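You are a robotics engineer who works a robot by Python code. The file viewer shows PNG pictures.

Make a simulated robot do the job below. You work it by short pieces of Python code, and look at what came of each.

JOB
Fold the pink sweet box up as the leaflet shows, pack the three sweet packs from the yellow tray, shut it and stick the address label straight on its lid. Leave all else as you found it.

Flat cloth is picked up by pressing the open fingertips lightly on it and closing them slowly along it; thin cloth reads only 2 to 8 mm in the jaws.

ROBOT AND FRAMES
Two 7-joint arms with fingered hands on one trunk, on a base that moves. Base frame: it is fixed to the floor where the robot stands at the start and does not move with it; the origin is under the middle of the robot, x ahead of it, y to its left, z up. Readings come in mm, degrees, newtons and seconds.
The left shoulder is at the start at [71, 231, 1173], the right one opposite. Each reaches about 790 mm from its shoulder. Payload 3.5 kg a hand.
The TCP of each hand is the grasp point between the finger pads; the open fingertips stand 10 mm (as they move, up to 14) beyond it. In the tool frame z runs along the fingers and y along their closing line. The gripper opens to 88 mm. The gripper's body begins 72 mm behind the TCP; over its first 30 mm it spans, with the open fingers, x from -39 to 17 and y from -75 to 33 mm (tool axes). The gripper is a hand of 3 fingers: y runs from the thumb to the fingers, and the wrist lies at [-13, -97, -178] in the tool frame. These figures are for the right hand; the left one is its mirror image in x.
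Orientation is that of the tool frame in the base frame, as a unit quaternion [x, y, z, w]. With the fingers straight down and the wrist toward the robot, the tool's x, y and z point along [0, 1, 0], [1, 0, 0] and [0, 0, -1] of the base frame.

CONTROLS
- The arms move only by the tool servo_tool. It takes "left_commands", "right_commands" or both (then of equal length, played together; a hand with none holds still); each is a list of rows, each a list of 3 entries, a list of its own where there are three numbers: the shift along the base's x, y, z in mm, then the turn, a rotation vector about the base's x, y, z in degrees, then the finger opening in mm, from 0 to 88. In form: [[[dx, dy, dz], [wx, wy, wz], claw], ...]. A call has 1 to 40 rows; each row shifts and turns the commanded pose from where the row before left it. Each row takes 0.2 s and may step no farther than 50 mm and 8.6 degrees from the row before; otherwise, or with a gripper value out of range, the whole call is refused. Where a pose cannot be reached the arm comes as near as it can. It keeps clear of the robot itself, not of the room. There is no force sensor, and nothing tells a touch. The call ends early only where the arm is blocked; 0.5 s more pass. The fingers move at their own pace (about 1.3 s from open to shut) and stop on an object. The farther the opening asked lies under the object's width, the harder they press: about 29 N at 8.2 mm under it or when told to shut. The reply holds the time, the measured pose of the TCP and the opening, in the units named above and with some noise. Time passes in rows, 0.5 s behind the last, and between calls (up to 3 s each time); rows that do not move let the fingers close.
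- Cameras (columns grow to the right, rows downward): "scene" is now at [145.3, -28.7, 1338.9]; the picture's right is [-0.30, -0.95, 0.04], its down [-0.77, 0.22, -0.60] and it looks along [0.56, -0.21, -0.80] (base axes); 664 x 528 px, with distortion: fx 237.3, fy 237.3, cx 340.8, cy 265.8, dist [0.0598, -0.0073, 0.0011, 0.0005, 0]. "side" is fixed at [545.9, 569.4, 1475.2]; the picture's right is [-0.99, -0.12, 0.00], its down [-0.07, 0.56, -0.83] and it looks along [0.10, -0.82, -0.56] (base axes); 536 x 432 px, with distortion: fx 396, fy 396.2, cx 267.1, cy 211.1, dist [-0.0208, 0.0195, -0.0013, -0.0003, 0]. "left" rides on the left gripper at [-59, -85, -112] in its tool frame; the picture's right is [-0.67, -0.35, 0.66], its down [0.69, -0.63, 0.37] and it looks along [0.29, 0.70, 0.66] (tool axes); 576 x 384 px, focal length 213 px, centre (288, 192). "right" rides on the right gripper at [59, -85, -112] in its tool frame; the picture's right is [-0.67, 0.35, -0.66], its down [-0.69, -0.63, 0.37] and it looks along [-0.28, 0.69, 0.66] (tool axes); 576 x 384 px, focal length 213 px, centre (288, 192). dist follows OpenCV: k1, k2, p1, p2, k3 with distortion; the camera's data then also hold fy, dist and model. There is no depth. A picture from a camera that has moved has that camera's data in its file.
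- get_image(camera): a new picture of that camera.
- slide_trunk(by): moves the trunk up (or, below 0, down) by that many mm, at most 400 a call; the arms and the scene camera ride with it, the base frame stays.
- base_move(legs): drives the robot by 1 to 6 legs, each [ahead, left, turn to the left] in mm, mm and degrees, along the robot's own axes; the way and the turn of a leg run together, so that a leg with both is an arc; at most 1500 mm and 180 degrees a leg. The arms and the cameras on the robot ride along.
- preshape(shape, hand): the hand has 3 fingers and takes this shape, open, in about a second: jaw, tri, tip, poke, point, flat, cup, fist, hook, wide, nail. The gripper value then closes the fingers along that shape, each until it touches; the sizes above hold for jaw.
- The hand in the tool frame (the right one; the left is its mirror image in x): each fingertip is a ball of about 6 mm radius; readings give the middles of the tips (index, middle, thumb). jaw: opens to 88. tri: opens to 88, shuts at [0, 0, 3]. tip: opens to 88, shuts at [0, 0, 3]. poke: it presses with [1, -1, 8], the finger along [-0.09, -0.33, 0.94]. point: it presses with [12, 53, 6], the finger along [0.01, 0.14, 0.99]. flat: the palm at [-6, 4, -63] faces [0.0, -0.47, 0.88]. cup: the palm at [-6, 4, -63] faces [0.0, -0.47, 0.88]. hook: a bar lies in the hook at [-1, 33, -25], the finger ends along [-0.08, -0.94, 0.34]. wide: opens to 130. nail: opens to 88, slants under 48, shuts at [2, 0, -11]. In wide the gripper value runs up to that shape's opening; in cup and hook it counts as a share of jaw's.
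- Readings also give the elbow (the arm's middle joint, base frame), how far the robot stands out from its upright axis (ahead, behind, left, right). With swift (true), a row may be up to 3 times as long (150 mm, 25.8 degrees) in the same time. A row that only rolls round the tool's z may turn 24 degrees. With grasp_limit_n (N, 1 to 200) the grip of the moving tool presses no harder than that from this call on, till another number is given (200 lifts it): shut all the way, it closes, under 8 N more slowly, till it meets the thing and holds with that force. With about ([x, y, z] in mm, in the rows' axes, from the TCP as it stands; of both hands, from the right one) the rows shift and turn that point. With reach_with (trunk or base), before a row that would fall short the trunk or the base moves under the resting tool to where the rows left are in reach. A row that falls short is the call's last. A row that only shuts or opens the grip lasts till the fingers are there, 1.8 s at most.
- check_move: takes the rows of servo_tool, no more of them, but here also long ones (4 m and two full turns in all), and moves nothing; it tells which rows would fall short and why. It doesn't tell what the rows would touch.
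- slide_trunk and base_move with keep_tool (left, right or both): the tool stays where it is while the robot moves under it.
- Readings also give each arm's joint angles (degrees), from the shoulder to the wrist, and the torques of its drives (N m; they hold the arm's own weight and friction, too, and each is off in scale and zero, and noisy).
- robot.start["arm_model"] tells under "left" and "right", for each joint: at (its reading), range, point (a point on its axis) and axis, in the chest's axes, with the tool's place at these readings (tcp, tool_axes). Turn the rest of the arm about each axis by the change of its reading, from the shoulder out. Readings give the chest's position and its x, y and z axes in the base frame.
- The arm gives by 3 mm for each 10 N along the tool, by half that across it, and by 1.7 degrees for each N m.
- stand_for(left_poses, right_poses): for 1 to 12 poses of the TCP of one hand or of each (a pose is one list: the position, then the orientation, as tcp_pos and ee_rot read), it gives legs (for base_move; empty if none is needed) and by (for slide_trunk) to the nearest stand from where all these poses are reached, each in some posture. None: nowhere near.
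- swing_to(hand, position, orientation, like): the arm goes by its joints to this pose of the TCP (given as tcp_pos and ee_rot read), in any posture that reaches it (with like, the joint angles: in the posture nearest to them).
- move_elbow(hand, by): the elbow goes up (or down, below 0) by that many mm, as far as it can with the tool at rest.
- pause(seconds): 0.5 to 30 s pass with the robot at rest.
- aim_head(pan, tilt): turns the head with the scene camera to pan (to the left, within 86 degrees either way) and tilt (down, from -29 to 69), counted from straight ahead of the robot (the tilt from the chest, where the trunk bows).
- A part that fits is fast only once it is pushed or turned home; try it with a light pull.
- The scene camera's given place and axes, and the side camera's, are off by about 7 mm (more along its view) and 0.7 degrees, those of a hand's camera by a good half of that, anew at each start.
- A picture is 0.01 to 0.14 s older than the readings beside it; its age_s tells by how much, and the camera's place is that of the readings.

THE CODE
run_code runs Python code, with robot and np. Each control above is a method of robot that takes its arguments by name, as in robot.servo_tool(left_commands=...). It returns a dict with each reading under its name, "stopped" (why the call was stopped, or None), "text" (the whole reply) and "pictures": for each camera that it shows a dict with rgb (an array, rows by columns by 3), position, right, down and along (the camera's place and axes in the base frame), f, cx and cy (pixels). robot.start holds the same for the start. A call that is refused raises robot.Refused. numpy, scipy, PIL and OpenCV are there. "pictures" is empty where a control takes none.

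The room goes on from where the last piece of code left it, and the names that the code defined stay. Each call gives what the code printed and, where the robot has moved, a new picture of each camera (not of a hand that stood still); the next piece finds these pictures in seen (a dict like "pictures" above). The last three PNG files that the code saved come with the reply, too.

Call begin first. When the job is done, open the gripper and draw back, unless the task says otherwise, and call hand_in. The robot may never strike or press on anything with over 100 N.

Request:
begin()

```text
The code runs in /workdir/runs/start0.
time: 0.0
left_tcp_pos: [466.0, -45.3, 1228.8]
left_ee_rot: [0.706, 0.708, 0.0, -0.001]
left_width: 88.0
left_shape: jaw
left_fingertips: [[-4.8, 48.9, 2.0], [9.2, 50.2, 2.6], [-0.4, -50.1, 0.7]]
left_joint angles: [130.5, 37.3, -73.5, 89.2, 126.3, -114.0, 118.3]
left_joint torques: [8.44, 4.35, 3.51, -1.93, -0.17, -0.1, 0.03]
left_elbow: [316.7, 245.7, 1352.6]
right_tcp_pos: [335.4, -451.4, 1017.5]
right_ee_rot: [0.707, 0.707, -0.001, 0.0]
right_width: 87.5
right_shape: jaw
right_fingertips: [[5.0, 48.1, 2.3], [-9.0, 49.9, 2.5], [-0.7, -49.7, 1.3]]
right_joint angles: [-50.0, 80.0, 63.5, 129.6, 103.5, -71.8, 42.4]
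right_joint torques: [0.58, 5.25, 4.87, -0.59, -0.13, 0.27, 0.0]
right_elbow: [-42.8, -530.0, 1165.5]
trunk travel left (down, up): [-225.0, 230.0]
robot x, y, heading: [-2.3, 0.1, 0.1]
stands out: [530.0, 230.0, 310.0, 595.0]
chest position: [15.4, -2.1, 1148.3]
chest axes: [[0.9899, 0.0002, -0.1418], [0.0, 1.0, 0.0017], [0.1418, -0.0017, 0.9899]]
head pan, tilt: [-17.8, 45.6]
at 0 s; pictures: scene, right, left, side
```

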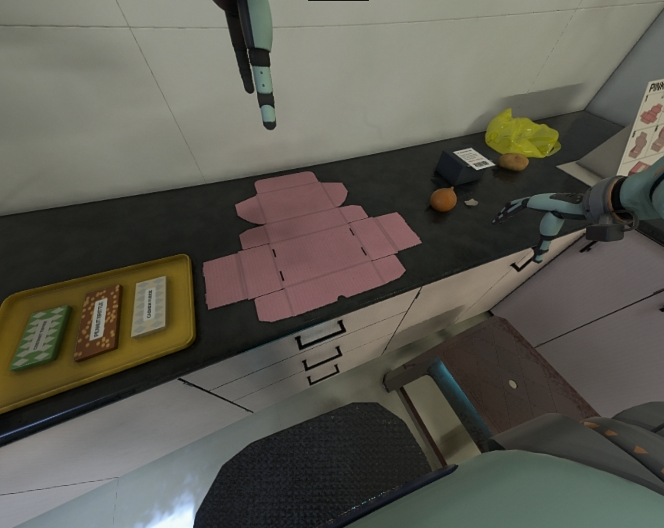

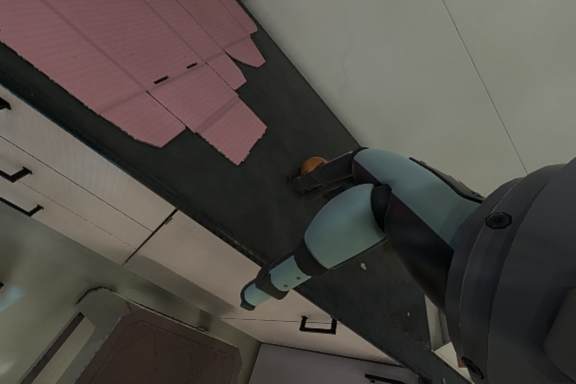

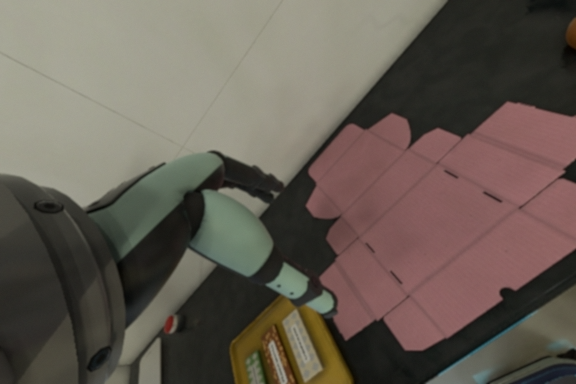

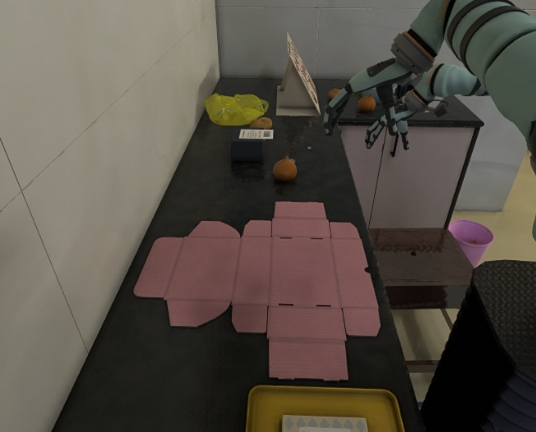

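```python
import numpy as np, cv2
from PIL import Image
print(robot.start.keys())
for k,v in robot.start['pictures'].items():
    print(k,{a:(b if a!='rgb' else b.shape) for a,b in v.items()})
print(robot.start['arm_model'])
r=robot.aim_head(pan=-55,tilt=25)
print(r['text'])
def save(p,name,scale=2,crop=None):
    im=p['rgb'] if isinstance(p,dict) else p
    if crop: im=im[crop[1]:crop[3],crop[0]:crop[2]]
    im=cv2.resize(im,None,fx=scale,fy=scale,interpolation=cv2.INTER_CUBIC)
    Image.fromarray(im).save(name)
p=robot.get_image(camera='scene')
print(p.keys())
```

```text
dict_keys(['stopped', 'text', 'time', 'left_tcp_pos', 'left_ee_rot', 'left_width', 'left_shape', 'left_fingertips', 'left_joint angles', 'left_joint torques', 'left_elbow', 'right_tcp_pos', 'right_ee_rot', 'right_width', 'right_shape', 'right_fingertips', 'right_joint angles', 'right_joint torques', 'right_elbow', 'trunk travel left (down, up)', 'robot x, y, heading', 'stands out', 'chest position', 'chest axes', 'head pan, tilt', 'pictures', 'arm_model'])
scene {'position': array([ 145.3,  -28.7, 1338.9]), 'right': array([-0.3024, -0.9523,  0.0416]), 'down': array([-0.7725,  0.2193, -0.5959]), 'along': array([ 0.5583, -0.2124, -0.802 ]), 'f': 237.3, 'cx': 340.8, 'cy': 265.8, 'fy': 237.3, 'dist': array([ 0.0598, -0.0073,  0.0011,  0.0005,  0.    ]), 'model': 'radial', 'age_s': 0.046, 'rgb': (528, 664, 3)}
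right {'position': array([ 249.4, -391.5, 1130.3]), 'right': array([ 0.35  , -0.6699,  0.6548]), 'down': array([-0.629 , -0.686 , -0.3657]), 'along': array([ 0.6941, -0.2838, -0.6615]), 'f': 213.3, 'cx': 288.0, 'cy': 192.0, 'age_s': 0.035, 'rgb': (384, 576, 3)}
left {'position': array([ 380.6, -102.3, 1340.7]), 'right': array([-0.348 , -0.6695, -0.6563]), 'down': array([-0.632 ,  0.6846, -0.3632]), 'along': array([ 0.6925,  0.2884, -0.6614]), 'f': 213.3, 'cx': 288.0, 'cy': 192.0, 'age_s': 0.019, 'rgb': (384, 576, 3)}
side {'position': array([ 545.9,  569.4, 1475.2]), 'right': array([-0.9929, -0.1188,  0.    ]), 'down': array([-0.0668,  0.5587, -0.8267]), 'along': array([ 0.0982, -0.8208, -0.5627]), 'f': 396.0, 'cx': 267.1, 'cy': 211.1, 'fy': 396.2, 'dist': array([-0.0208,  0.0195, -0.0013, -0.0003,  0.    ]), 'model': 'radial', 'age_s': 0.029, 'rgb': (432, 536, 3)}
{'left': {'at': [130.55, 37.28, -73.49, 89.17, 126.33, -114.03, 118.3], 'range': [[-66.0, 170.0], [-23.0, 147.0], [-147.0, 147.0], [2.0, 144.0], [-164.0, 164.0], [-164.0, 164.0], [-172.0, 172.0]], 'point': [[37.6, 175.0, 0.6], [52.6, 232.7, 32.0], [117.0, 246.2, 93.9], [269.0, 249.0, 242.8], [296.4, 163.7, 276.8], [311.1, -27.8, 307.2], [350.1, -27.9, 268.5]], 'axis': [[0.0004, -0.9558, -0.2939], [-0.6516, -0.2232, 0.725], [-0.7123, -0.1488, -0.6859], [0.6989, -0.0598, -0.7127], [-0.0753, 0.9848, -0.1565], [-0.8924, 0.4095, -0.1897], [-0.7095, 0.0017, 0.7047]], 'slides': [False, False, False, False, False, False, False], 'tcp': [432.3, -40.9, 145.1], 'tool_axes': [[-0.0005, 1.0, -0.0029], [0.9898, 0.001, 0.1426], [0.1426, -0.0028, -0.9898]]}, 'right': {'at': [-49.98, 79.95, 63.48, 129.63, 103.52, -71.78, 42.37], 'range': [[-66.0, 170.0], [-23.0, 147.0], [-147.0, 147.0], [2.0, 144.0], [-164.0, 164.0], [-164.0,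 164.0], [-172.0, 172.0]], 'point': [[37.5, -171.0, 1.2], [22.2, -236.3, 8.1], [-9.5, -320.9, 6.5], [-57.5, -528.1, 11.1], [34.7, -524.6, 37.1], [212.3, -459.5, 82.0], [251.3, -459.6, 43.2]], 'axis': [[-0.0008, -0.9548, 0.2972], [-0.6444, 0.2277, 0.73], [-0.3507, -0.9363, -0.0175], [-0.2732, 0.0844, 0.9583], [0.9136, 0.3348, 0.2309], [0.7659, -0.6398, 0.0634], [0.7094, -0.0023, -0.7048]], 'slides': [False, False, False, False, False, False, False], 'tcp': [333.6, -447.3, -80.3], 'tool_axes': [[0.0002, 1.0, -0.003], [0.9898, 0.0002, 0.1425], [0.1425, -0.003, -0.9898]]}}
time: 1.4
left_tcp_pos: [466.4, -45.1, 1228.7]
left_ee_rot: [0.706, 0.708, 0.0, -0.002]
left_width: 88.0
left_shape: jaw
left_fingertips: [[-4.8, 48.9, 2.0], [9.2, 50.2, 2.6], [-0.4, -50.1, 0.7]]
left_joint angles: [130.5, 37.3, -73.5, 89.1, 126.4, -114.1, 118.2]
left_joint torques: [8.69, 4.28, 3.43, -1.9, -0.19, -0.13, 0.07]
left_elbow: [316.7, 245.7, 1352.6]
right_tcp_pos: [335.9, -451.2, 1017.7]
right_ee_rot: [0.707, 0.707, 0.0, -0.001]
right_width: 87.5
right_shape: jaw
right_fingertips: [[5.0, 48.1, 2.3], [-9.0, 49.9, 2.5], [-0.7, -49.7, 1.3]]
right_joint angles: [-50.0, 80.1, 63.5, 129.5, 103.6, -71.8, 42.4]
right_joint torques: [0.65, 5.14, 4.8, -0.38, -0.15, 0.26, 0.0]
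right_elbow: [-39.7, -530.4, 1166.6]
trunk travel left (down, up): [-225.0, 230.0]
robot x, y, heading: [-2.3, 0.1, 0.1]
stands out: [530.0, 230.0, 310.0, 595.0]
chest position: [15.5, -2.1, 1148.3]
chest axes: [[0.9899, 0.0003, -0.1418], [0.0, 1.0, 0.0018], [0.1418, -0.0017, 0.9899]]
head pan, tilt: [-54.9, 25.1]
dict_keys(['stopped', 'text', 'taken', 'pictures'])
at 1 s; pictures: scene, side
```

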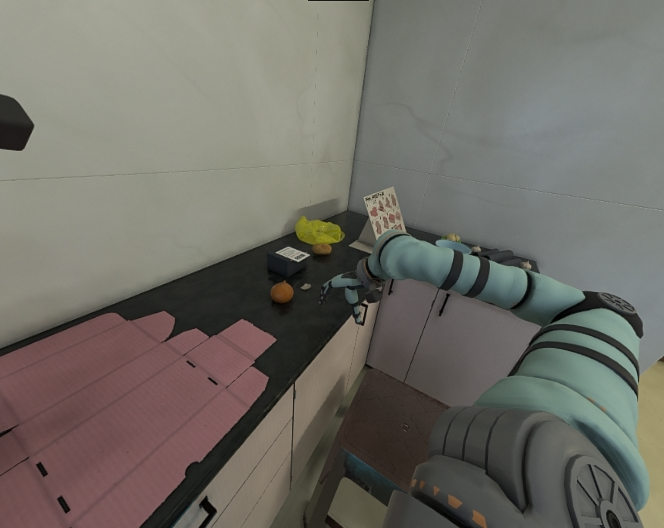

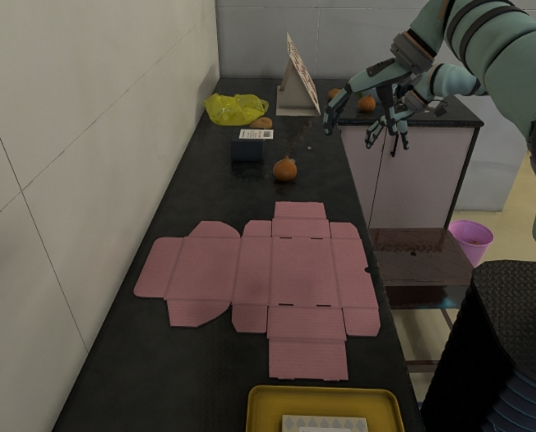

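```python
from scipy.spatial.transform import Rotation as Rot
def ray(p,u,v):
    fx=p['f'];fy=p.get('fy',fx)
    if 'dist' in p:
        K=np.array([[fx,0,p['cx']],[0,fy,p['cy']],[0,0,1.]])
        x,y=cv2.undistortPoints(np.array([[[u,v]]],float),K,np.array(p['dist'],float))[0,0]
    else: x,y=(u-p['cx'])/fx,(v-p['cy'])/fy
    d=x*np.array(p['right'])+y*np.array(p['down'])+np.array(p['along'])
    return np.array(p['position'],float),d/np.linalg.norm(d)
def onz(p,u,v,z):
    o,d=ray(p,u,v);return o+d*(z-o[2])/d[2]
def proj(p,P):
    P=np.atleast_2d(np.array(P,float))-p['position']
    c=np.stack([P@p['right'],P@p['down'],P@p['along']],1)
    x=c[:,0]/c[:,2];y=c[:,1]/c[:,2]
    if 'dist' in p:
        k1,k2,p1,p2,k3=p['dist'];r2=x*x+y*y;s=1+k1*r2+k2*r2*r2+k3*r2**3
        x,y=x*s+2*p1*x*y+p2*(r2+2*x*x),y*s+p1*(r2+2*y*y)+2*p2*x*y
    return np.stack([x*p['f']+p['cx'],y*p.get('fy',p['f'])+p['cy']],1)
def tri(*obs):
    A=np.zeros((3,3));b=np.zeros(3);rs=[]
    for p,u,v in obs:
        o,d=ray(p,u,v);M=np.eye(3)-np.outer(d,d);A+=M;b+=M@o;rs.append((o,M))
    X=np.linalg.solve(A,b)
    return X.round(1),[round(float(np.linalg.norm(M@(X-o))),1) for o,M in rs]
np.set_printoptions(suppress=True,precision=1,linewidth=160)
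S0=robot.start['pictures']
s1=seen['scene']
print('leaflet top',tri((s1,393,187),(S0['side'],288,33)), tri((s1,364,198),(S0['side'],288,41)))
print('onion',tri((s1,282,293),(S0['side'],285,170),(S0['scene'],443,200)))
print('notch',tri((S0['side'],367,269),(S0['scene'],342,297),(S0['left'],507,292)))
print('slot',tri((S0['side'],286,238),(S0['scene'],353,232),(S0['left'],451,173),(S0['right'],192,66)))
print('slot',tri((S0['side'],317,238),(S0['scene'],363,250),(S0['left'],492,197),(S0['right'],160,80)))
print('slot',tri((S0['side'],286,304),(S0['scene'],275,253),(S0['left'],370,247)))
print('slot',tri((S0['side'],323,305),(S0['scene'],281,276),(S0['left'],396,277)))
save(S0['side'],'a.png',4,(120,180,400,400))
save(S0['scene'],'b.png',4,(190,160,440,330))
save(s1,'c.png',8,(340,170,430,260))
```

```text
leaflet top (array([  688.5, -1463.6,  1115.2]), [1.1, 1.1]) (array([  657.2, -1070.8,  1134.9]), [21.7, 21.7])
onion (array([ 620.1, -532.5,  878. ]), [2.9, 2.6, 2.1])
notch (array([ 395.7, -130. ,  853.6]), [2.3, 2.5, 3.5])
slot (array([ 592.9, -228.9,  848.3]), [0.3, 0.5, 3.2, 2.6])
slot (array([ 514.4, -232.4,  851.1]), [1.7, 4.1, 4.7, 3.7])
slot (array([573.5,  -3.2, 850.7]), [1.4, 1.6, 1.9])
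slot (array([495.8,  -7.7, 851.8]), [2.6, 0.9, 1.9])
at 1 s; pictures: a.png, b.png, c.png
```

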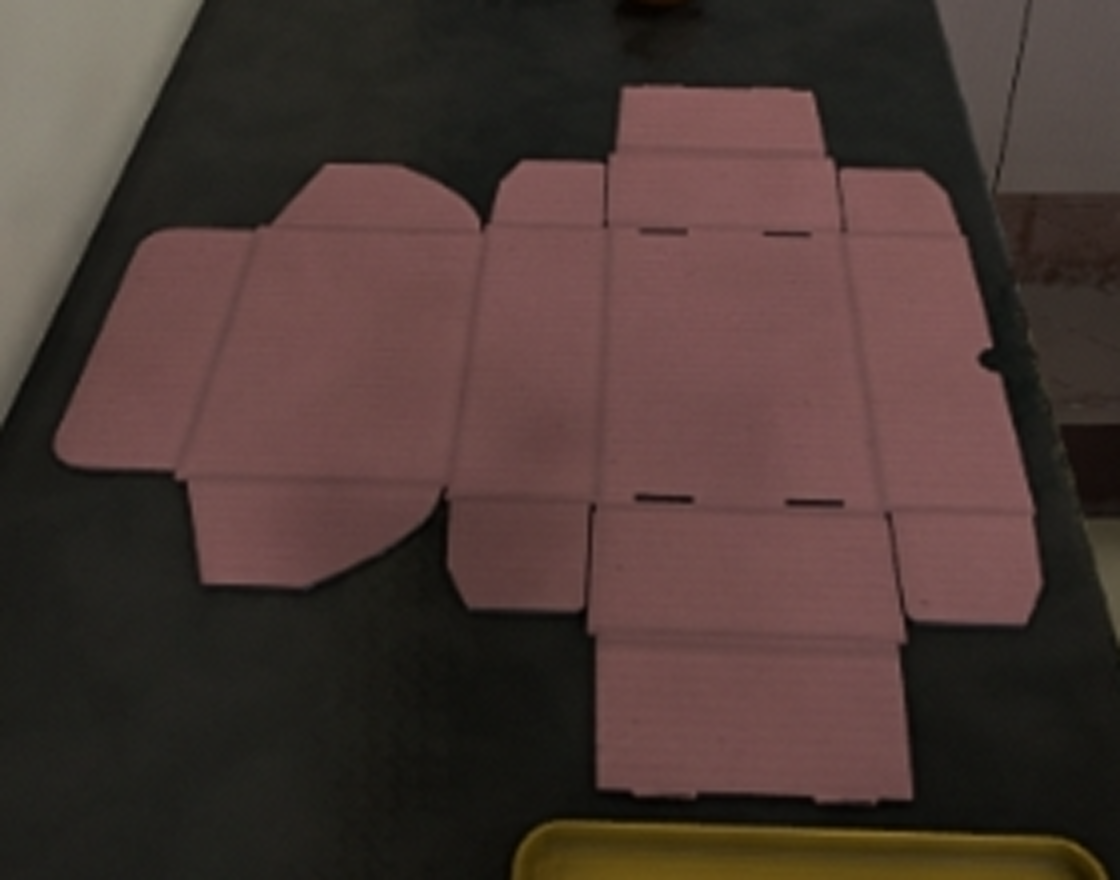

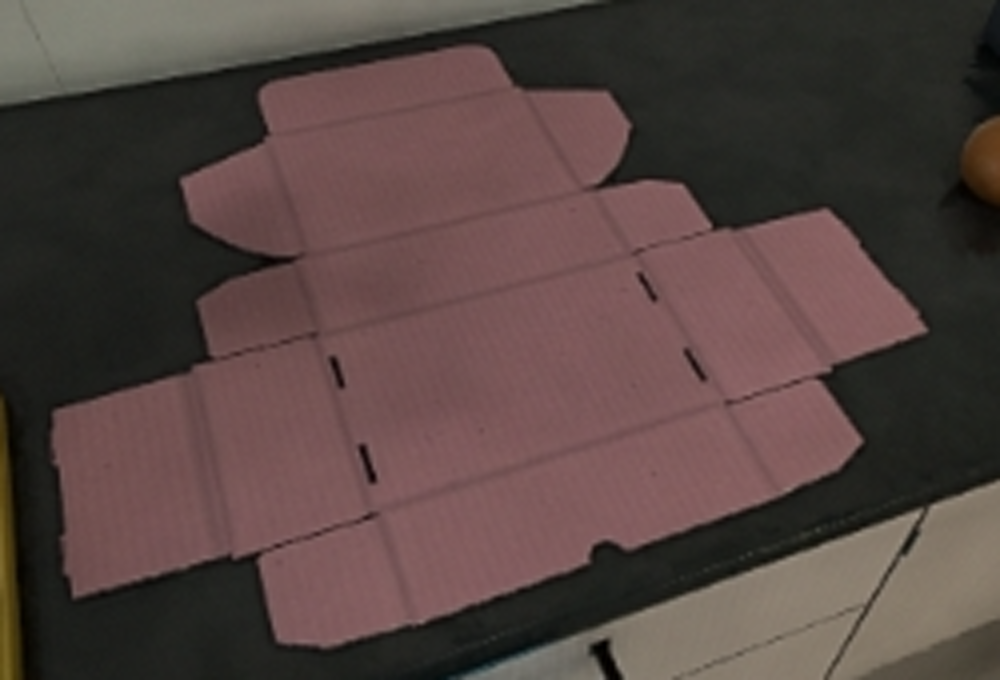

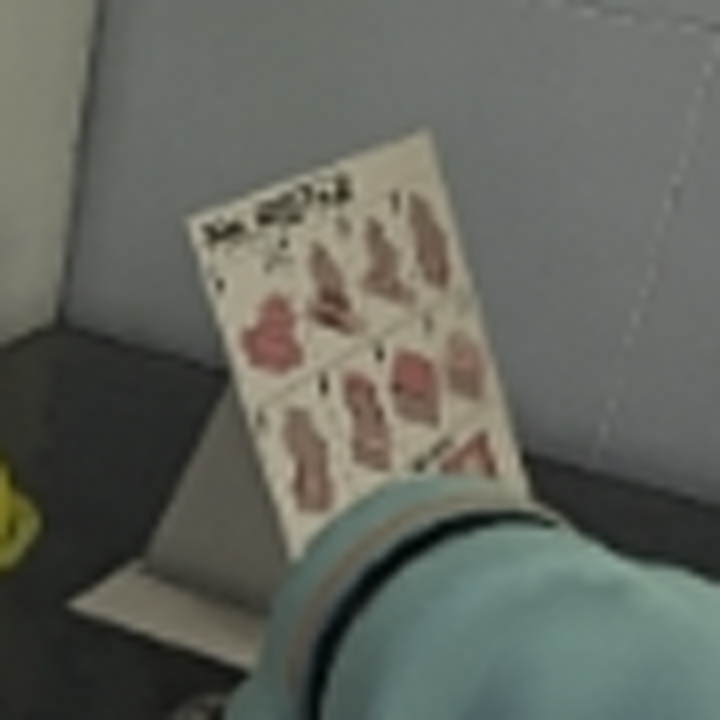

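```python
print(tri((s1,363.5,197),(S0['side'],287,36)), tri((s1,393.5,186.5),(S0['side'],288,32)))
for uv in [(276,114),(320,115),(277,86)]: print(onz(S0['side'],*uv,850))
for uv in [(349,245.5),(357,240)]: print(onz(s1,*uv,850))
save(S0['side'],'a.png',5,(190,20,400,190))
robot.aim_head(pan=-85,tilt=45)
p=robot.get_image(camera='scene')['pictures']['scene'];sA=p
save(p,'b.png',1.5)
robot.aim_head(pan=60,tilt=45)
p=robot.get_image(camera='scene')['pictures']['scene'];sB=p
save(p,'c.png',1.5)
robot.aim_head(pan=-10,tilt=60)
```

```text
(array([  660. , -1067.8,  1146.5]), [28.7, 28.7]) (array([  689.2, -1471.1,  1117.7]), [1.7, 1.7])
[  706.1 -1098.3   850. ]
[  514.2 -1109.4   850. ]
[  741.7 -1504.9   850. ]
[  703.5 -1079.5   850. ]
[  713.4 -1176.4   850. ]
at 7 s; pictures: scene, side, a.png, b.png, c.png
```

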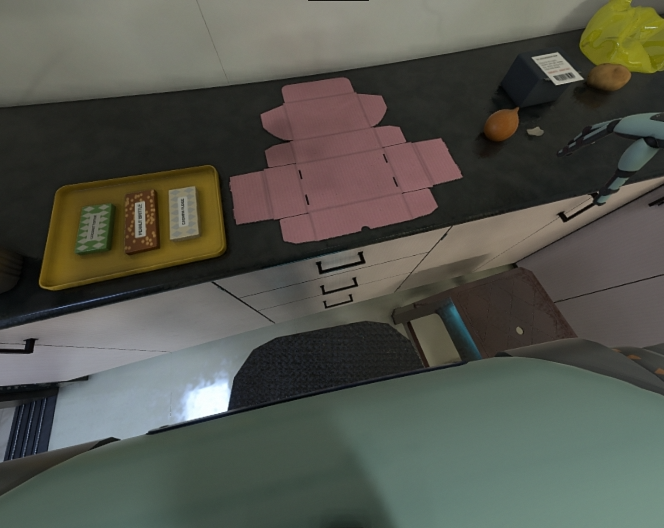

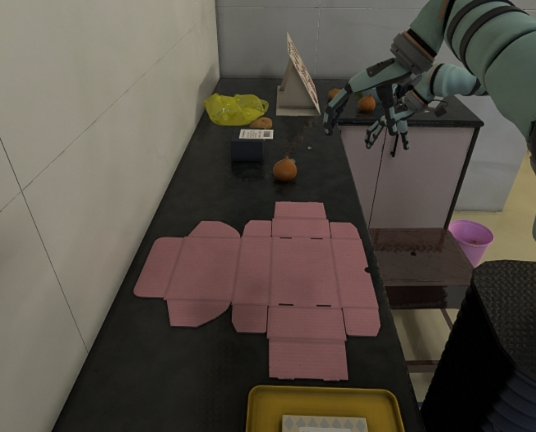

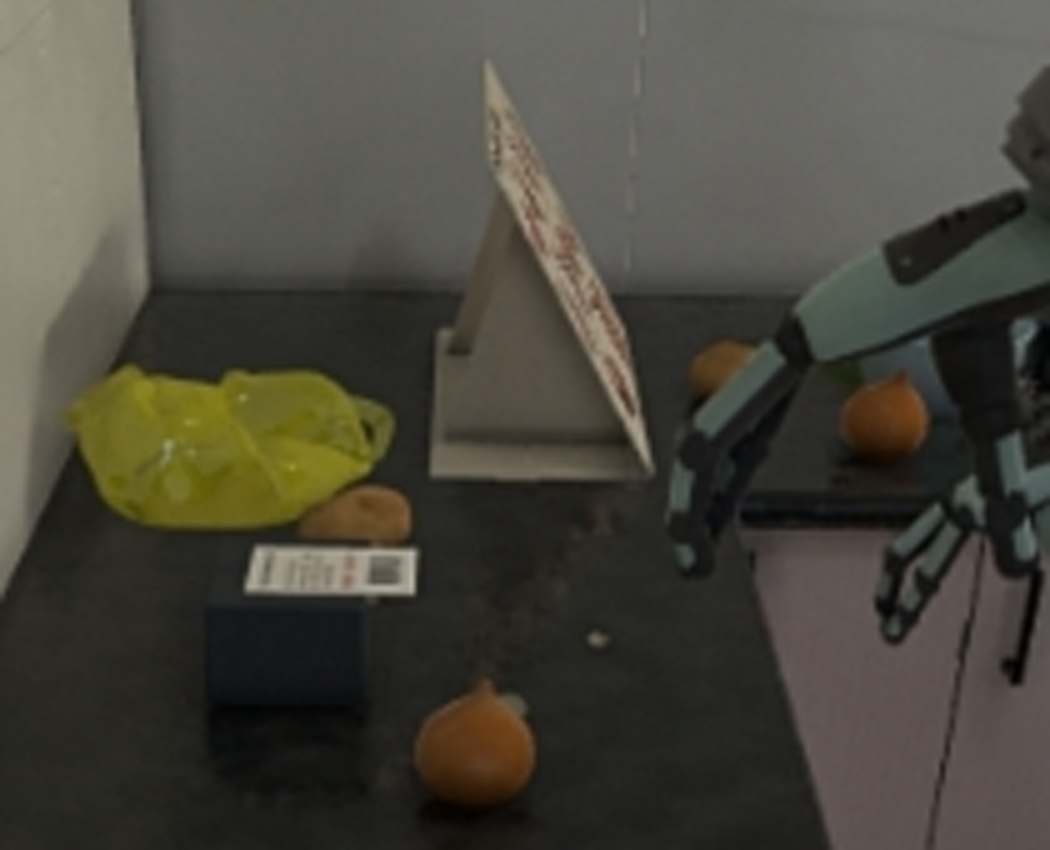

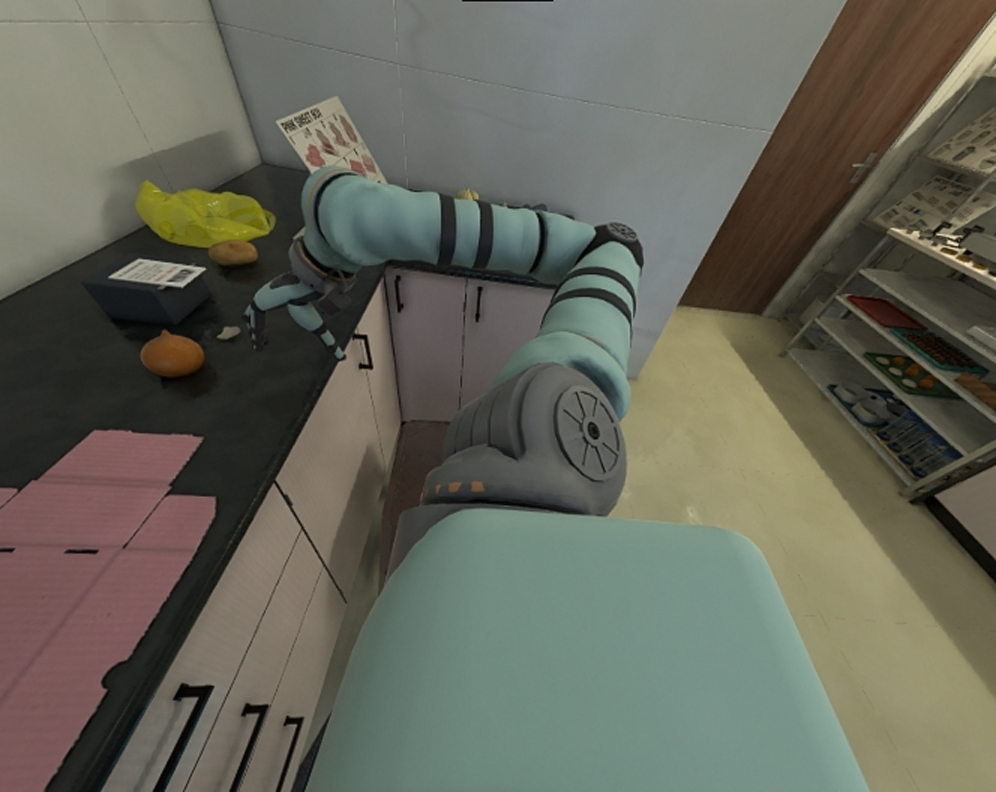

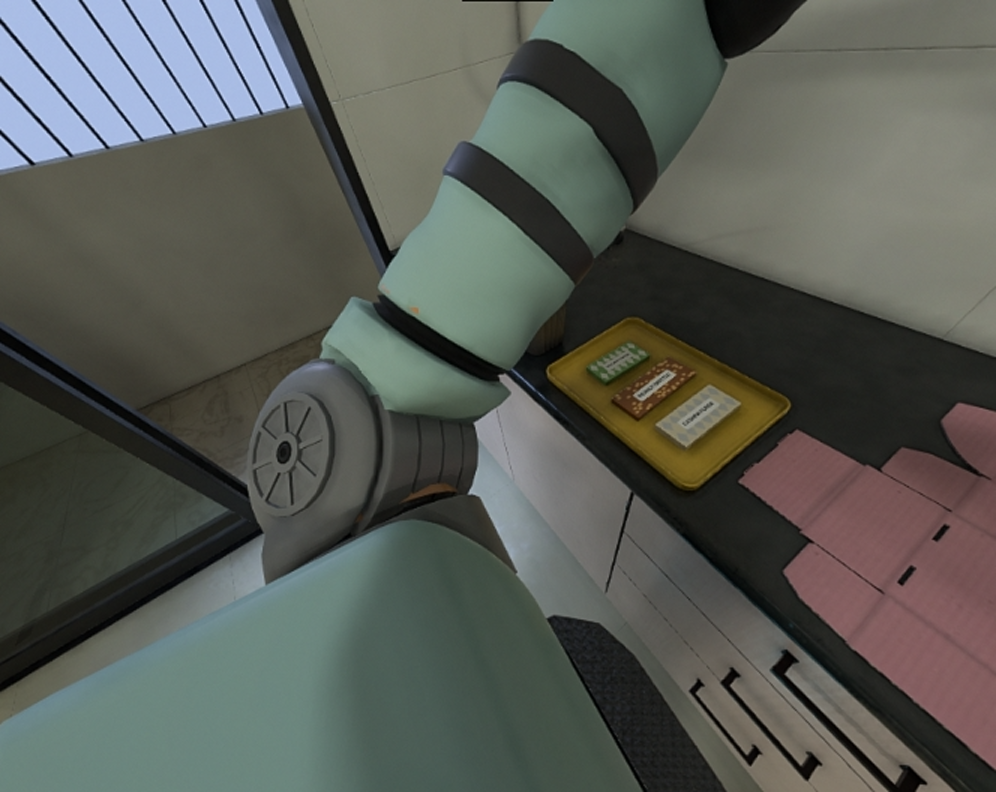

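```python
s2=seen['scene']
save(S0['side'],'a.png',4,(340,200,536,432))
save(S0['scene'],'b.png',3,(360,290,664,500))
print(tri((S0['scene'],495,317),(S0['side'],370,229)))
for z in (400,450,500):
    print(z,[onz(S0['side'],*uv,z) for uv in [(449,229),(473,266),(470,286),(385,286)]],[onz(S0['scene'],*uv,z) for uv in [(495,317),(440,360),(490,435),(600,415)]])
for uv in [(250,440),(360,402),(420,440)]: print(onz(S0['scene'],*uv,300))
print([onz(S0['side'],*uv,850) for uv in [(482,122),(340,120),(453,90)]])
print([onz(S0['side'],*uv,0) for uv in [(465,265),(450,240)]])
```

```text
(array([ 309.2, -657.4,  592.5]), [8.2, 8.2])
400 [array([-103.8, -952.9,  400. ]), array([-136. , -706.7,  400. ]), array([ -90.2, -588.6,  400. ]), array([ 230.6, -551.6,  400. ])] [array([ 358.8, -830.5,  400. ]), array([ 268.9, -506.5,  400. ]), array([  27. , -532.9,  400. ]), array([ -26.1, -921.9,  400. ])]
450 [array([ -73.6, -882.1,  450. ]), array([-104.3, -647.4,  450. ]), array([ -60.6, -534.8,  450. ]), array([ 245.3, -499.5,  450. ])] [array([ 347.5, -787.8,  450. ]), array([ 262.3, -481. ,  450. ]), array([  33.3, -506. ,  450. ]), array([ -16.9, -874.3,  450. ])]
500 [array([ -43.4, -811.3,  500. ]), array([ -72.6, -588. ,  500. ]), array([ -31.1, -480.9,  500. ]), array([ 259.9, -447.4,  500. ])] [array([ 336.1, -745.1,  500. ]), array([ 255.8, -455.6,  500. ]), array([  39.6, -479.2,  500. ]), array([  -7.8, -826.7,  500. ])]
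[248.7 218.4 300. ]
[ 236.8 -179.4  300. ]
[  71.3 -340.8  300. ]
[array([ -165.5, -1111.2,   850. ]), array([  429.3, -1060.8,   850. ]), array([ -160.4, -1549. ,   850. ])]
[array([ -348.1, -1184.9,     0. ]), array([ -323.1, -1405.8,     0. ])]
at 7 s; pictures: a.png, b.png
```

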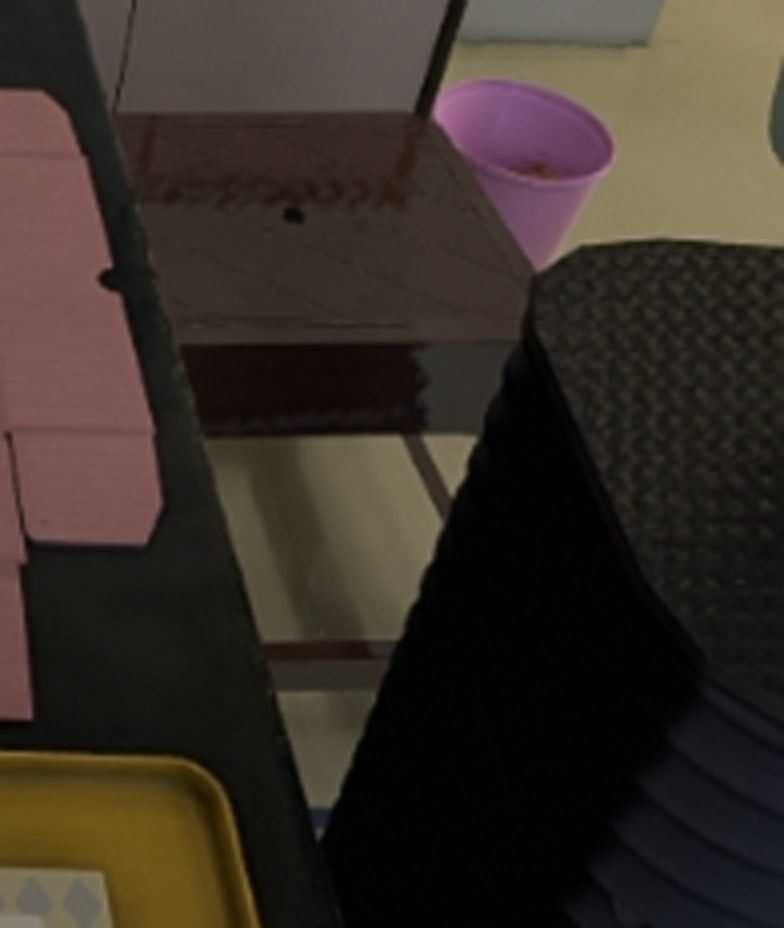

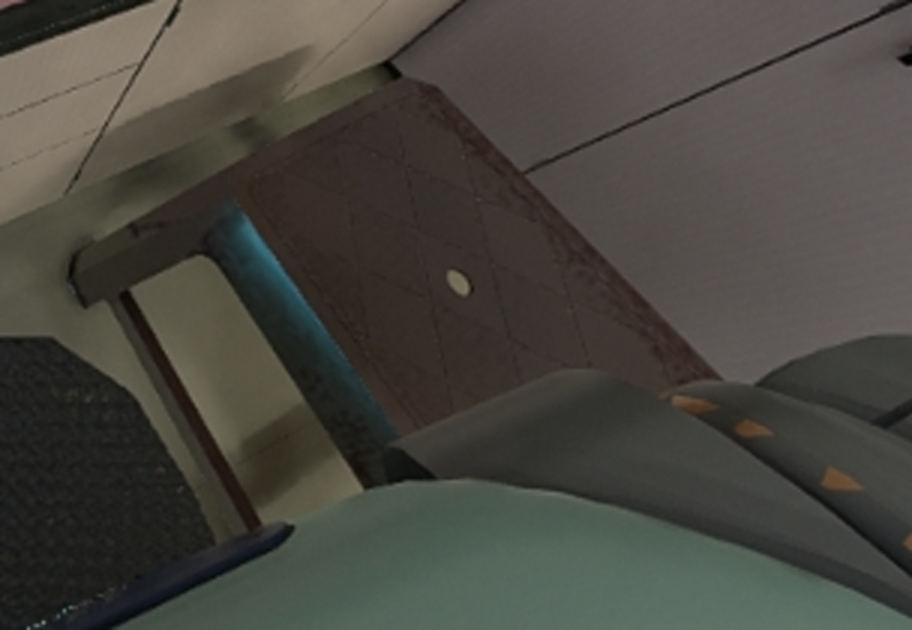

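```python
print(tri((S0['scene'],512.5,384.5),(S0['side'],413,253.5)))
AM=robot.start['arm_model']
ST={}
def upd(r):
    for k,v in r.items():
        if k not in('pictures','text','taken'): ST[k]=v
    return r
upd(robot.pause(seconds=0.5))
def chest():
    return np.array(ST['chest position'],float),np.array(ST['chest axes'],float).T
def fk(h,q,ch=None):
    m=AM[h];R=np.eye(3);t=np.zeros(3);pts=[]
    for i in range(7):
        p=np.array(m['point'][i]);a=np.array(m['axis'][i]);a=a/np.linalg.norm(a)
        pts.append(R@p+t)
        Ri=Rot.from_rotvec(a*np.radians(q[i]-m['at'][i])).as_matrix()
        t=R@(p-Ri@p)+t;R=R@Ri
    P=R@np.array(m['tcp'])+t;Rt=R@np.array(m['tool_axes']).T
    c,C=ch if ch is not None else chest()
    return C@P+c,C@Rt,np.array([C@x+c for x in pts])
def pose(h): return np.array(ST[h+'_tcp_pos'],float),Rot.from_quat(ST[h+'_ee_rot']).as_matrix()
for h in('left','right'):
    P,R,pts=fk(h,ST[h+'_joint angles']);print(P,pose(h)[0],np.degrees(Rot.from_matrix(R@pose(h)[1].T).as_rotvec()));print(pts)
from scipy.optimize import least_squares
def ik(h,P,R,q0=None,ch=None,reg=0.02):
    q0=np.array(ST[h+'_joint angles'] if q0 is None else q0,float)
    rg=np.array(AM[h]['range']);lo=rg[:,0]+3;hi=rg[:,1]-3
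    def f(q):
        p,r,_=fk(h,q,ch)
        return np.r_[p-P,3*np.degrees(Rot.from_matrix(r@R.T).as_rotvec()),reg*(q-q0)]
    s=least_squares(f,np.clip(q0,lo+.1,hi-.1),bounds=(lo,hi),max_nfev=60)
    return s.x,np.linalg.norm(s.fun[:6])
CAM={'right':(np.array([59,-85,-112.]),np.array([[-0.67,0.35,-0.66],[-0.69,-0.63,0.37],[-0.28,0.69,0.66]]).T),
     'left':(np.array([-59,-85,-112.]),np.array([[-0.67,-0.35,0.66],[0.69,-0.63,0.37],[0.29,0.70,0.66]]).T)}
# search for a joint posture that sees the leaflet largest
L=np.array([[514,-1105,855],[530,-1490,855],[685,-1470,1118],[668,-1090,1120.]])
def view(q):
    P,R,pts=fk('right',q);c=P+R@CAM['right'][0];Rc=R@CAM['right'][1]
    X=(L-c)@Rc
    return X[:,:2]/X[:,2:]*213+[288,192],X[:,2],c,P,R,pts
from scipy.optimize import minimize
rg=np.array(AM['right']['range'])
def cost(q):
    uv,z,c,P,R,pts=view(q)
    if z.min()<50: return 1e3-z.min()
    A=cv2.contourArea(uv.astype('float32'))
    pen=np.sum(np.maximum(0,10-uv)**2)+np.sum(np.maximum(0,uv-[300,330])**2)
    pen+=max(0,1020-P[2])**2+max(0,1020-pts[3:,2].min())**2
    return -np.sqrt(A)+0.05*pen+0.002*np.abs(q-np.array(ST['right_joint angles'])).sum()*10
best=[]
rng=np.random.default_rng(0)
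for i in range(12):
    q0=np.clip(np.array(ST['right_joint angles'])+rng.normal(0,40,7),rg[:,0]+10,rg[:,1]-10)
    s=minimize(cost,q0,bounds=np.c_[rg[:,0]+10,rg[:,1]-10],method='L-BFGS-B')
    best.append((s.fun,s.x))
best.sort(key=lambda x:x[0])
for f,q in best[:5]:
    uv,z,c,P,R,pts=view(q);print(round(f,1),q,'cam',c,'tcp',P,uv.ravel())
```

```text
(array([ 128., -646.,  490.]), [1.1, 1.1])
[ 464.3  -43.2 1230.2] [ 466.3  -45.1 1228.8] [-0.2 -0.1 -0.1]
[[  52.7  172.9 1143.9]
 [  72.   230.6 1172.9]
 [ 144.6  243.9 1225. ]
 [ 316.3  246.2 1350.6]
 [ 348.5  160.9 1380.3]
 [ 367.7  -30.6 1408.1]
 [ 400.7  -30.6 1364.2]]
[ 334.7 -449.4 1020.9] [ 335.9 -451.2 1017.7] [-0.1 -0.1 -0. ]
[[  52.7 -173.1 1143.9]
 [  38.5 -238.4 1152.8]
 [   7.1 -323.1 1155.7]
 [ -39.3 -530.4 1167. ]
 [  55.6 -526.9 1179.7]
 [ 237.8 -461.8 1198.9]
 [ 270.9 -461.9 1154.9]]
-96.2 [-44.6  75.1  36.1  67.6 131.8   3.3  90.7] cam [ 158.2 -813.9 1118.7] tcp [ 274.5 -881.  1046.4] [285.8 201.6 249.5 120.7 163.4 150.4 160.6 250.8]
-80.7 [-56.   55.8  69.9  80.4 140.7 -14.9 -31.7] cam [  96.2 -706.2 1148.1] tcp [ 161.1 -842.9 1129.5] [168.5 284.2 251.  268.9 246.8 196.1 173.6 167.9]
-65.6 [-54.7   8.1 136.7  44.7 -91.  152.7 -43.5] cam [-461.  -429.  1035.6] tcp [-372.8 -474.7 1151.3] [ 75.6  15.    8.6  61.   99.  105.7 155.9  77.6]
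-63.5 [   7.4   88.    45.7  134.    77.8 -146.5   47.8] cam [ 270.6 -414.9 1239.9] tcp [ 318.6 -549.4 1293.2] [ 55.8 162.9  99.8 206.1 181.5 193.3 184.2 154.3]
-63.0 [ -25.    55.7  102.7  110.7   95.7 -106.1    3.3] cam [  63.  -582.7 1218.2] tcp [ 129.4 -719.1 1203.2] [183.4 194.1 226.5 237.4 277.  198.7 259.4 143.9]
at 8 s; pictures: scene, side
```

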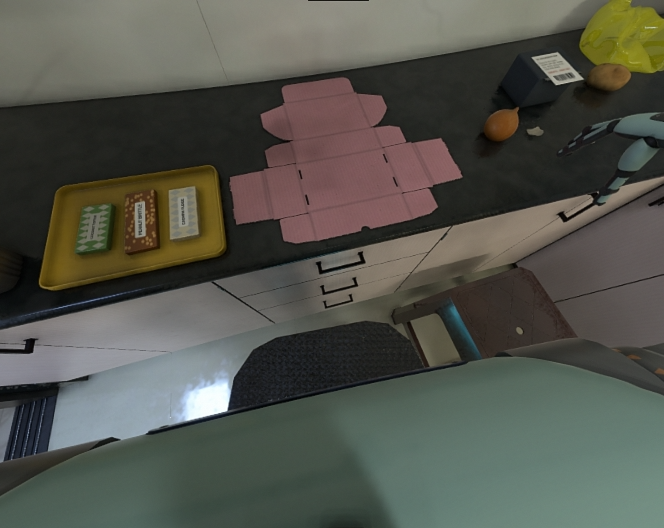

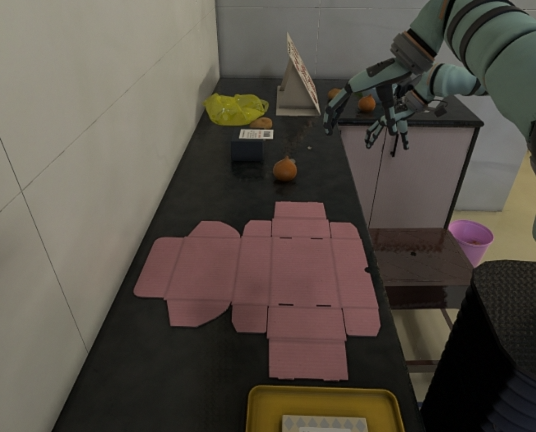

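```python
def area(uv): x,y=uv.T;return 0.5*abs(np.dot(x,np.roll(y,1))-np.dot(y,np.roll(x,1)))
def cost(q):
    uv,z,c,P,R,pts=view(q)
    if z.min()<50: return 1e3-z.min()
    pen=np.sum(np.maximum(0,15-uv)**2)+np.sum(np.maximum(0,uv-[290,340])**2)
    pen+=max(0,1020-P[2])**2+max(0,1020-pts[3:,2].min())**2
    return -np.sqrt(area(uv))+0.05*pen+0.0005*((q-np.array(ST['right_joint angles']))**2).sum()
s=minimize(cost,best[0][1],bounds=np.c_[rg[:,0]+12,rg[:,1]-12],method='SLSQP',options={'maxiter':300})
q=s.x;uv,z,c,P,R,pts=view(q);print(round(s.fun,1),q,'cam',c,'tcp',P,uv.ravel());print(R,pts)
qL,PL,RL=q,P,R
```

```text
-164.0 [ 17.3  79.   39.2  21.5  94.2 -61.7  99.7] cam [ 262.6 -879.5 1138.8] tcp [ 355.7 -897.1 1019.3] [237.  150.3 186.8  25.   12.3  13.6  14.5 191.6]
[[ 0.  -0.2  1. ]
 [-0.8 -0.6 -0.1]
 [ 0.6 -0.8 -0.2]] [[  52.7 -173.1 1143.9]
 [  58.6 -240.3 1143.9]
 [  69.  -328.4 1126.9]
 [ 113.  -535.7 1108.4]
 [ 128.6 -629.4 1095.3]
 [ 198.2 -810.  1113.3]
 [ 235.4 -834.7 1081.1]]
at 8 s; pictures: none, as the robot has not moved
```

```python
def quat(R): return Rot.from_matrix(R).as_quat().tolist()
def brief(hs=('left','right')):
    for h in hs: print(h,np.array(ST[h+'_tcp_pos']),ST[h+'_ee_rot'],'w',ST[h+'_width'],'q',ST[h+'_joint angles'],'elb',ST[h+'_elbow'])
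    print('t',ST['time'],'stopped',ST['stopped'],'chest',ST['chest position'],ST['chest axes'][0],'base',ST['robot x, y, heading'])
def pic(c): return robot.get_image(camera=c)['pictures'][c]
r=upd(robot.swing_to(hand='right',position=(PL+[0,0,20]).tolist(),orientation=quat(RL),like=qL.tolist()));brief()
ps=[pic('right') for i in range(6)]
def rect(p,C,W,H,interp=cv2.INTER_CUBIC):
    # C: top-left, top-right, bottom-left in 3d
    u,v=np.meshgrid(np.linspace(-.08,1.08,W),np.linspace(-.08,1.08,H))
    X=C[0]+u[...,None]*(C[1]-C[0])+v[...,None]*(C[2]-C[0])
    m=proj(p,X.reshape(-1,3)).reshape(H,W,2).astype('float32')
    return cv2.remap(p['rgb'],m[...,0],m[...,1],interp)
im=np.mean([rect(p,L[[3,2,0]],1200,1000).astype(float) for p in ps],0)
Image.fromarray(np.clip(im*255/np.percentile(im,99),0,255).astype('uint8')).save('a.png')
```

```text
left [ 465.9  -45.2 1229. ] [0.706, 0.708, 0.0, -0.002] w 88.0 q [130.3, 37.4, -73.4, 89.4, 126.2, -114.0, 118.3] elb [314.1, 250.8, 1350.8]
right [ 357.5 -900.2 1037.6] [0.673, -0.357, 0.599, -0.248] w 88.0 q [17.0, 80.7, 39.0, 22.7, 94.2, -63.5, 102.4] elb [111.7, -537.5, 1118.1]
t 10.6 stopped None chest [14.2, -4.1, 1148.4] [0.9901, 0.0004, -0.1406] base [-2.3, 0.1, 0.1]
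at 11 s; pictures: scene, right, side, a.png
```

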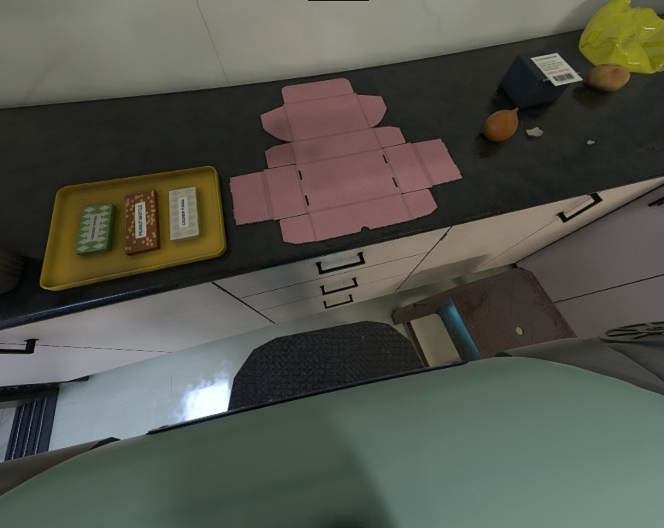

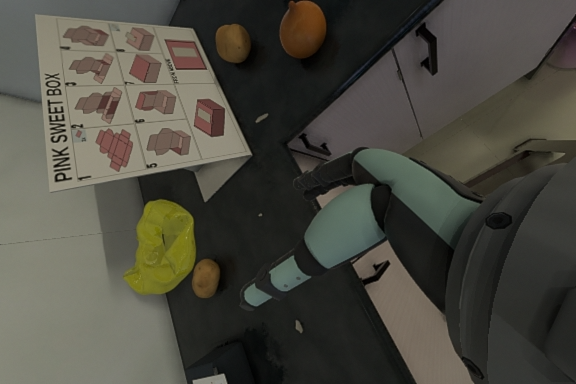

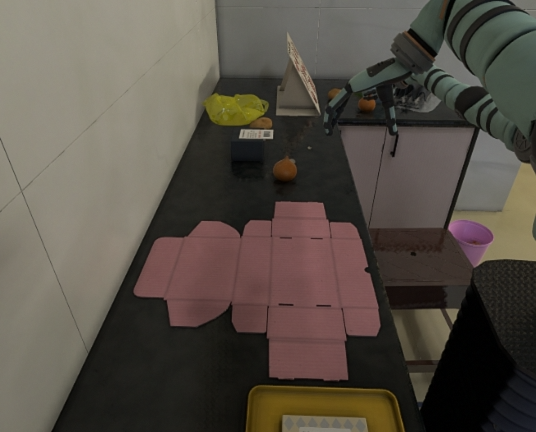

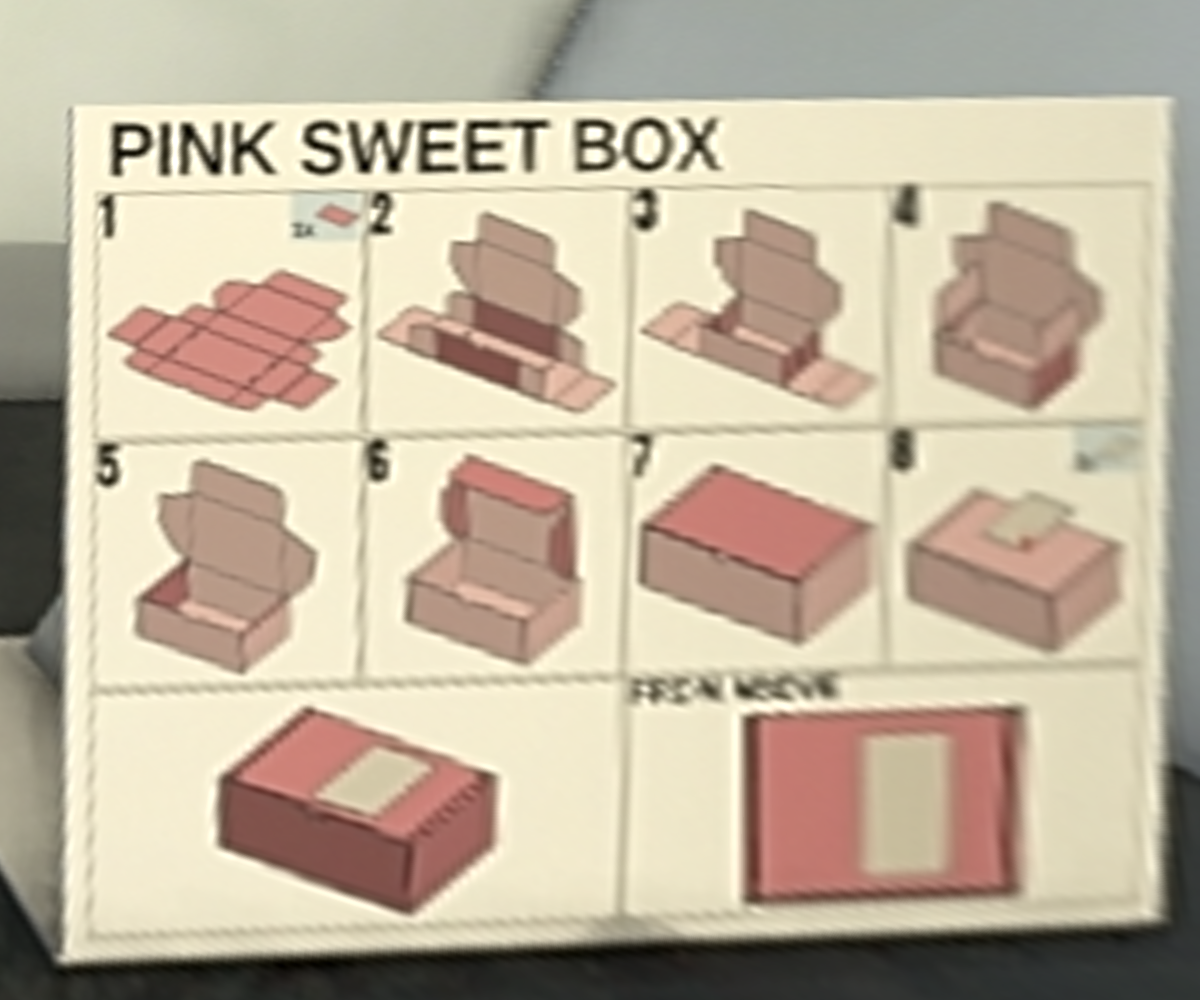

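```python
CMD={}
def sync(h=None):
    for k in ([h] if h else ('left','right')):
        P,R=pose(k);w=CMD[k][2] if k in CMD else 88.
        CMD[k]=[P,R,w]
sync()
def RV(v): return Rot.from_rotvec(np.radians(np.array(v,float))).as_matrix()
def rv(R): return np.degrees(Rot.from_matrix(R).as_rotvec())
RD=np.array([[0,1,0],[1,0,0],[0,0,-1.]]).T
def mkrows(paths,step=25,astep=6):
    # paths: {hand:[(P,R,w),...]} equal length lists; returns rows per hand
    hs=list(paths);n=len(paths[hs[0]]);rows={h:[] for h in hs};cur={h:list(CMD[h]) for h in hs};poses={h:[] for h in hs}
    for i in range(n):
        k=1;T={}
        for h in hs:
            t=paths[h][i]
            if t is None: t=cur[h]
            P=cur[h][0] if t[0] is None else np.array(t[0],float);R=cur[h][1] if t[1] is None else t[1];w=cur[h][2] if (len(t)<3 or t[2] is None) else t[2]
            T[h]=[P,R,w]
            k=max(k,int(np.ceil(np.linalg.norm(P-cur[h][0])/step-1e-6)),int(np.ceil(np.linalg.norm(rv(R@cur[h][1].T))/astep-1e-6)))
        for h in hs:
            P,R,w=T[h];d=(P-cur[h][0])/k;a=rv(R@cur[h][1].T)/k
            for j in range(k):
                wj=float(cur[h][2]+(w-cur[h][2])*(j+1)/k)
                rows[h].append([d.tolist(),a.tolist(),wj]);poses[h].append([cur[h][0]+d*(j+1),RV(a*(j+1))@cur[h][1],wj])
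            cur[h]=T[h]
    return rows,poses
def run(paths,step=25,astep=6,check=False,**kw):
    rows,poses=mkrows(paths,step,astep);hs=list(rows);n=len(rows[hs[0]])
    if check:
        r=robot.check_move(**{h+'_commands':rows[h][:40] for h in hs});print(n,r['text']);return r
    for i in range(0,n,40):
        r=upd(robot.servo_tool(**{h+'_commands':rows[h][i:i+40] for h in hs},**kw))
        for h in hs: CMD[h]=list(poses[h][min(i+40,n)-1])
        if r['stopped']:
            print('STOPPED',r['stopped']);
            for h in hs: sync(h)
            return False
    return True
def go(h,P=None,R=None,w=None,**kw): return run({h:[(P,R,w)]},**kw)
def rel(h,d,a=(0,0,0),w=None,**kw): return go(h,CMD[h][0]+d,RV(a)@CMD[h][1],w,**kw)
def err(hs=('left','right')):
    for h in hs:
        P,R=pose(h);print(h,'at',P,'meas-cmd',P-CMD[h][0],rv(R@CMD[h][1].T),'w',ST[h+'_width'],'q',np.array(ST[h+'_joint angles']).round(0),'elb',np.array(ST[h+'_elbow']).round(0))
def swing(h,P,R,like=None):
    kw={} if like is None else {'like':list(map(float,like))}
    r=upd(robot.swing_to(hand=h,position=list(map(float,P)),orientation=quat(R),**kw))
    if r['stopped']: print('STOPPED',r['stopped']);sync(h)
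    else: CMD[h]=[np.array(P,float),R,CMD[h][2]]
def ortho(p,z,x0,x1,y0,y1,s=2,grid=50,gain=None):
    # picture up = +x, picture left = +y
    xs=np.arange(x1,x0,-1/s);ys=np.arange(y1,y0,-1/s)
    Y,X=np.meshgrid(ys,xs);Pn=np.stack([X,Y,np.full_like(X,z)],-1)
    m=proj(p,Pn.reshape(-1,3)).reshape(len(xs),len(ys),2).astype('float32')
    im=cv2.remap(p['rgb'],m[...,0],m[...,1],cv2.INTER_CUBIC)
    g=gain or 235/np.percentile(im,99.5)
    im=np.clip(im*g,0,255).astype('uint8')
    if grid:
        ov=im.copy()
        for x in range(int(np.ceil(x0/grid)*grid),int(x1)+1,grid):
            v=int(round((x1-x)*s));cv2.line(ov,(0,v),(im.shape[1],v),(0,255,255),1);cv2.putText(im,str(x),(2,v-2),0,.45,(255,255,0),1)
        for y in range(int(np.ceil(y0/grid)*grid),int(y1)+1,grid):
            u=int(round((y1-y)*s));cv2.line(ov,(u,0),(u,im.shape[0]),(0,255,255),1);cv2.putText(im,str(y),(u+2,12),0,.45,(255,255,0),1)
        im=cv2.addWeighted(im,.75,ov,.25,0)
    return im
def out(im,name): Image.fromarray(im).save(name)
print(tri((seen['scene'],583,79),(S0['side'],273,130)),tri((seen['scene'],555,85),(S0['side'],273,139)),tri((seen['scene'],531,57),(S0['side'],239,138.5)),tri((seen['scene'],558,53),(S0['side'],241,129.5)))
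sc0=seen['scene']
swing('right',[480,-560,1090],RV([0,0,-35])@RD,like=ik('right',[480,-560,1090],RV([0,0,-35])@RD,q0=[0,60,40,90,100,-70,60])[0]);brief()
out(ortho(sc0,852,360,960,-440,220,1.8),'a.png')
```

```text
(array([ 680.4, -731.4,  927.3]), [1.5, 1.5]) (array([ 672.3, -654.9,  927.8]), [1.2, 1.2]) (array([ 786.2, -646.3,  927.5]), [1.1, 1.1]) (array([ 793.5, -726.9,  924.9]), [2.1, 2.1])
left [ 466.2  -45.1 1228.8] [0.706, 0.708, 0.0, -0.002] w 88.0 q [130.7, 37.3, -73.4, 89.2, 126.6, -114.3, 118.4] elb [315.6, 244.9, 1350.9]
right [ 479.3 -560.5 1089.2] [0.887, 0.462, 0.0, -0.002] w 88.0 q [25.1, 92.1, 5.2, 92.9, 99.3, -100.8, 73.6] elb [123.7, -537.2, 1168.3]
t 13.3 stopped None chest [16.7, -2.5, 1146.9] [0.9897, 0.0003, -0.1431] base [-2.3, 0.1, 0.1]
at 13 s; pictures: scene, right, side, a.png
```

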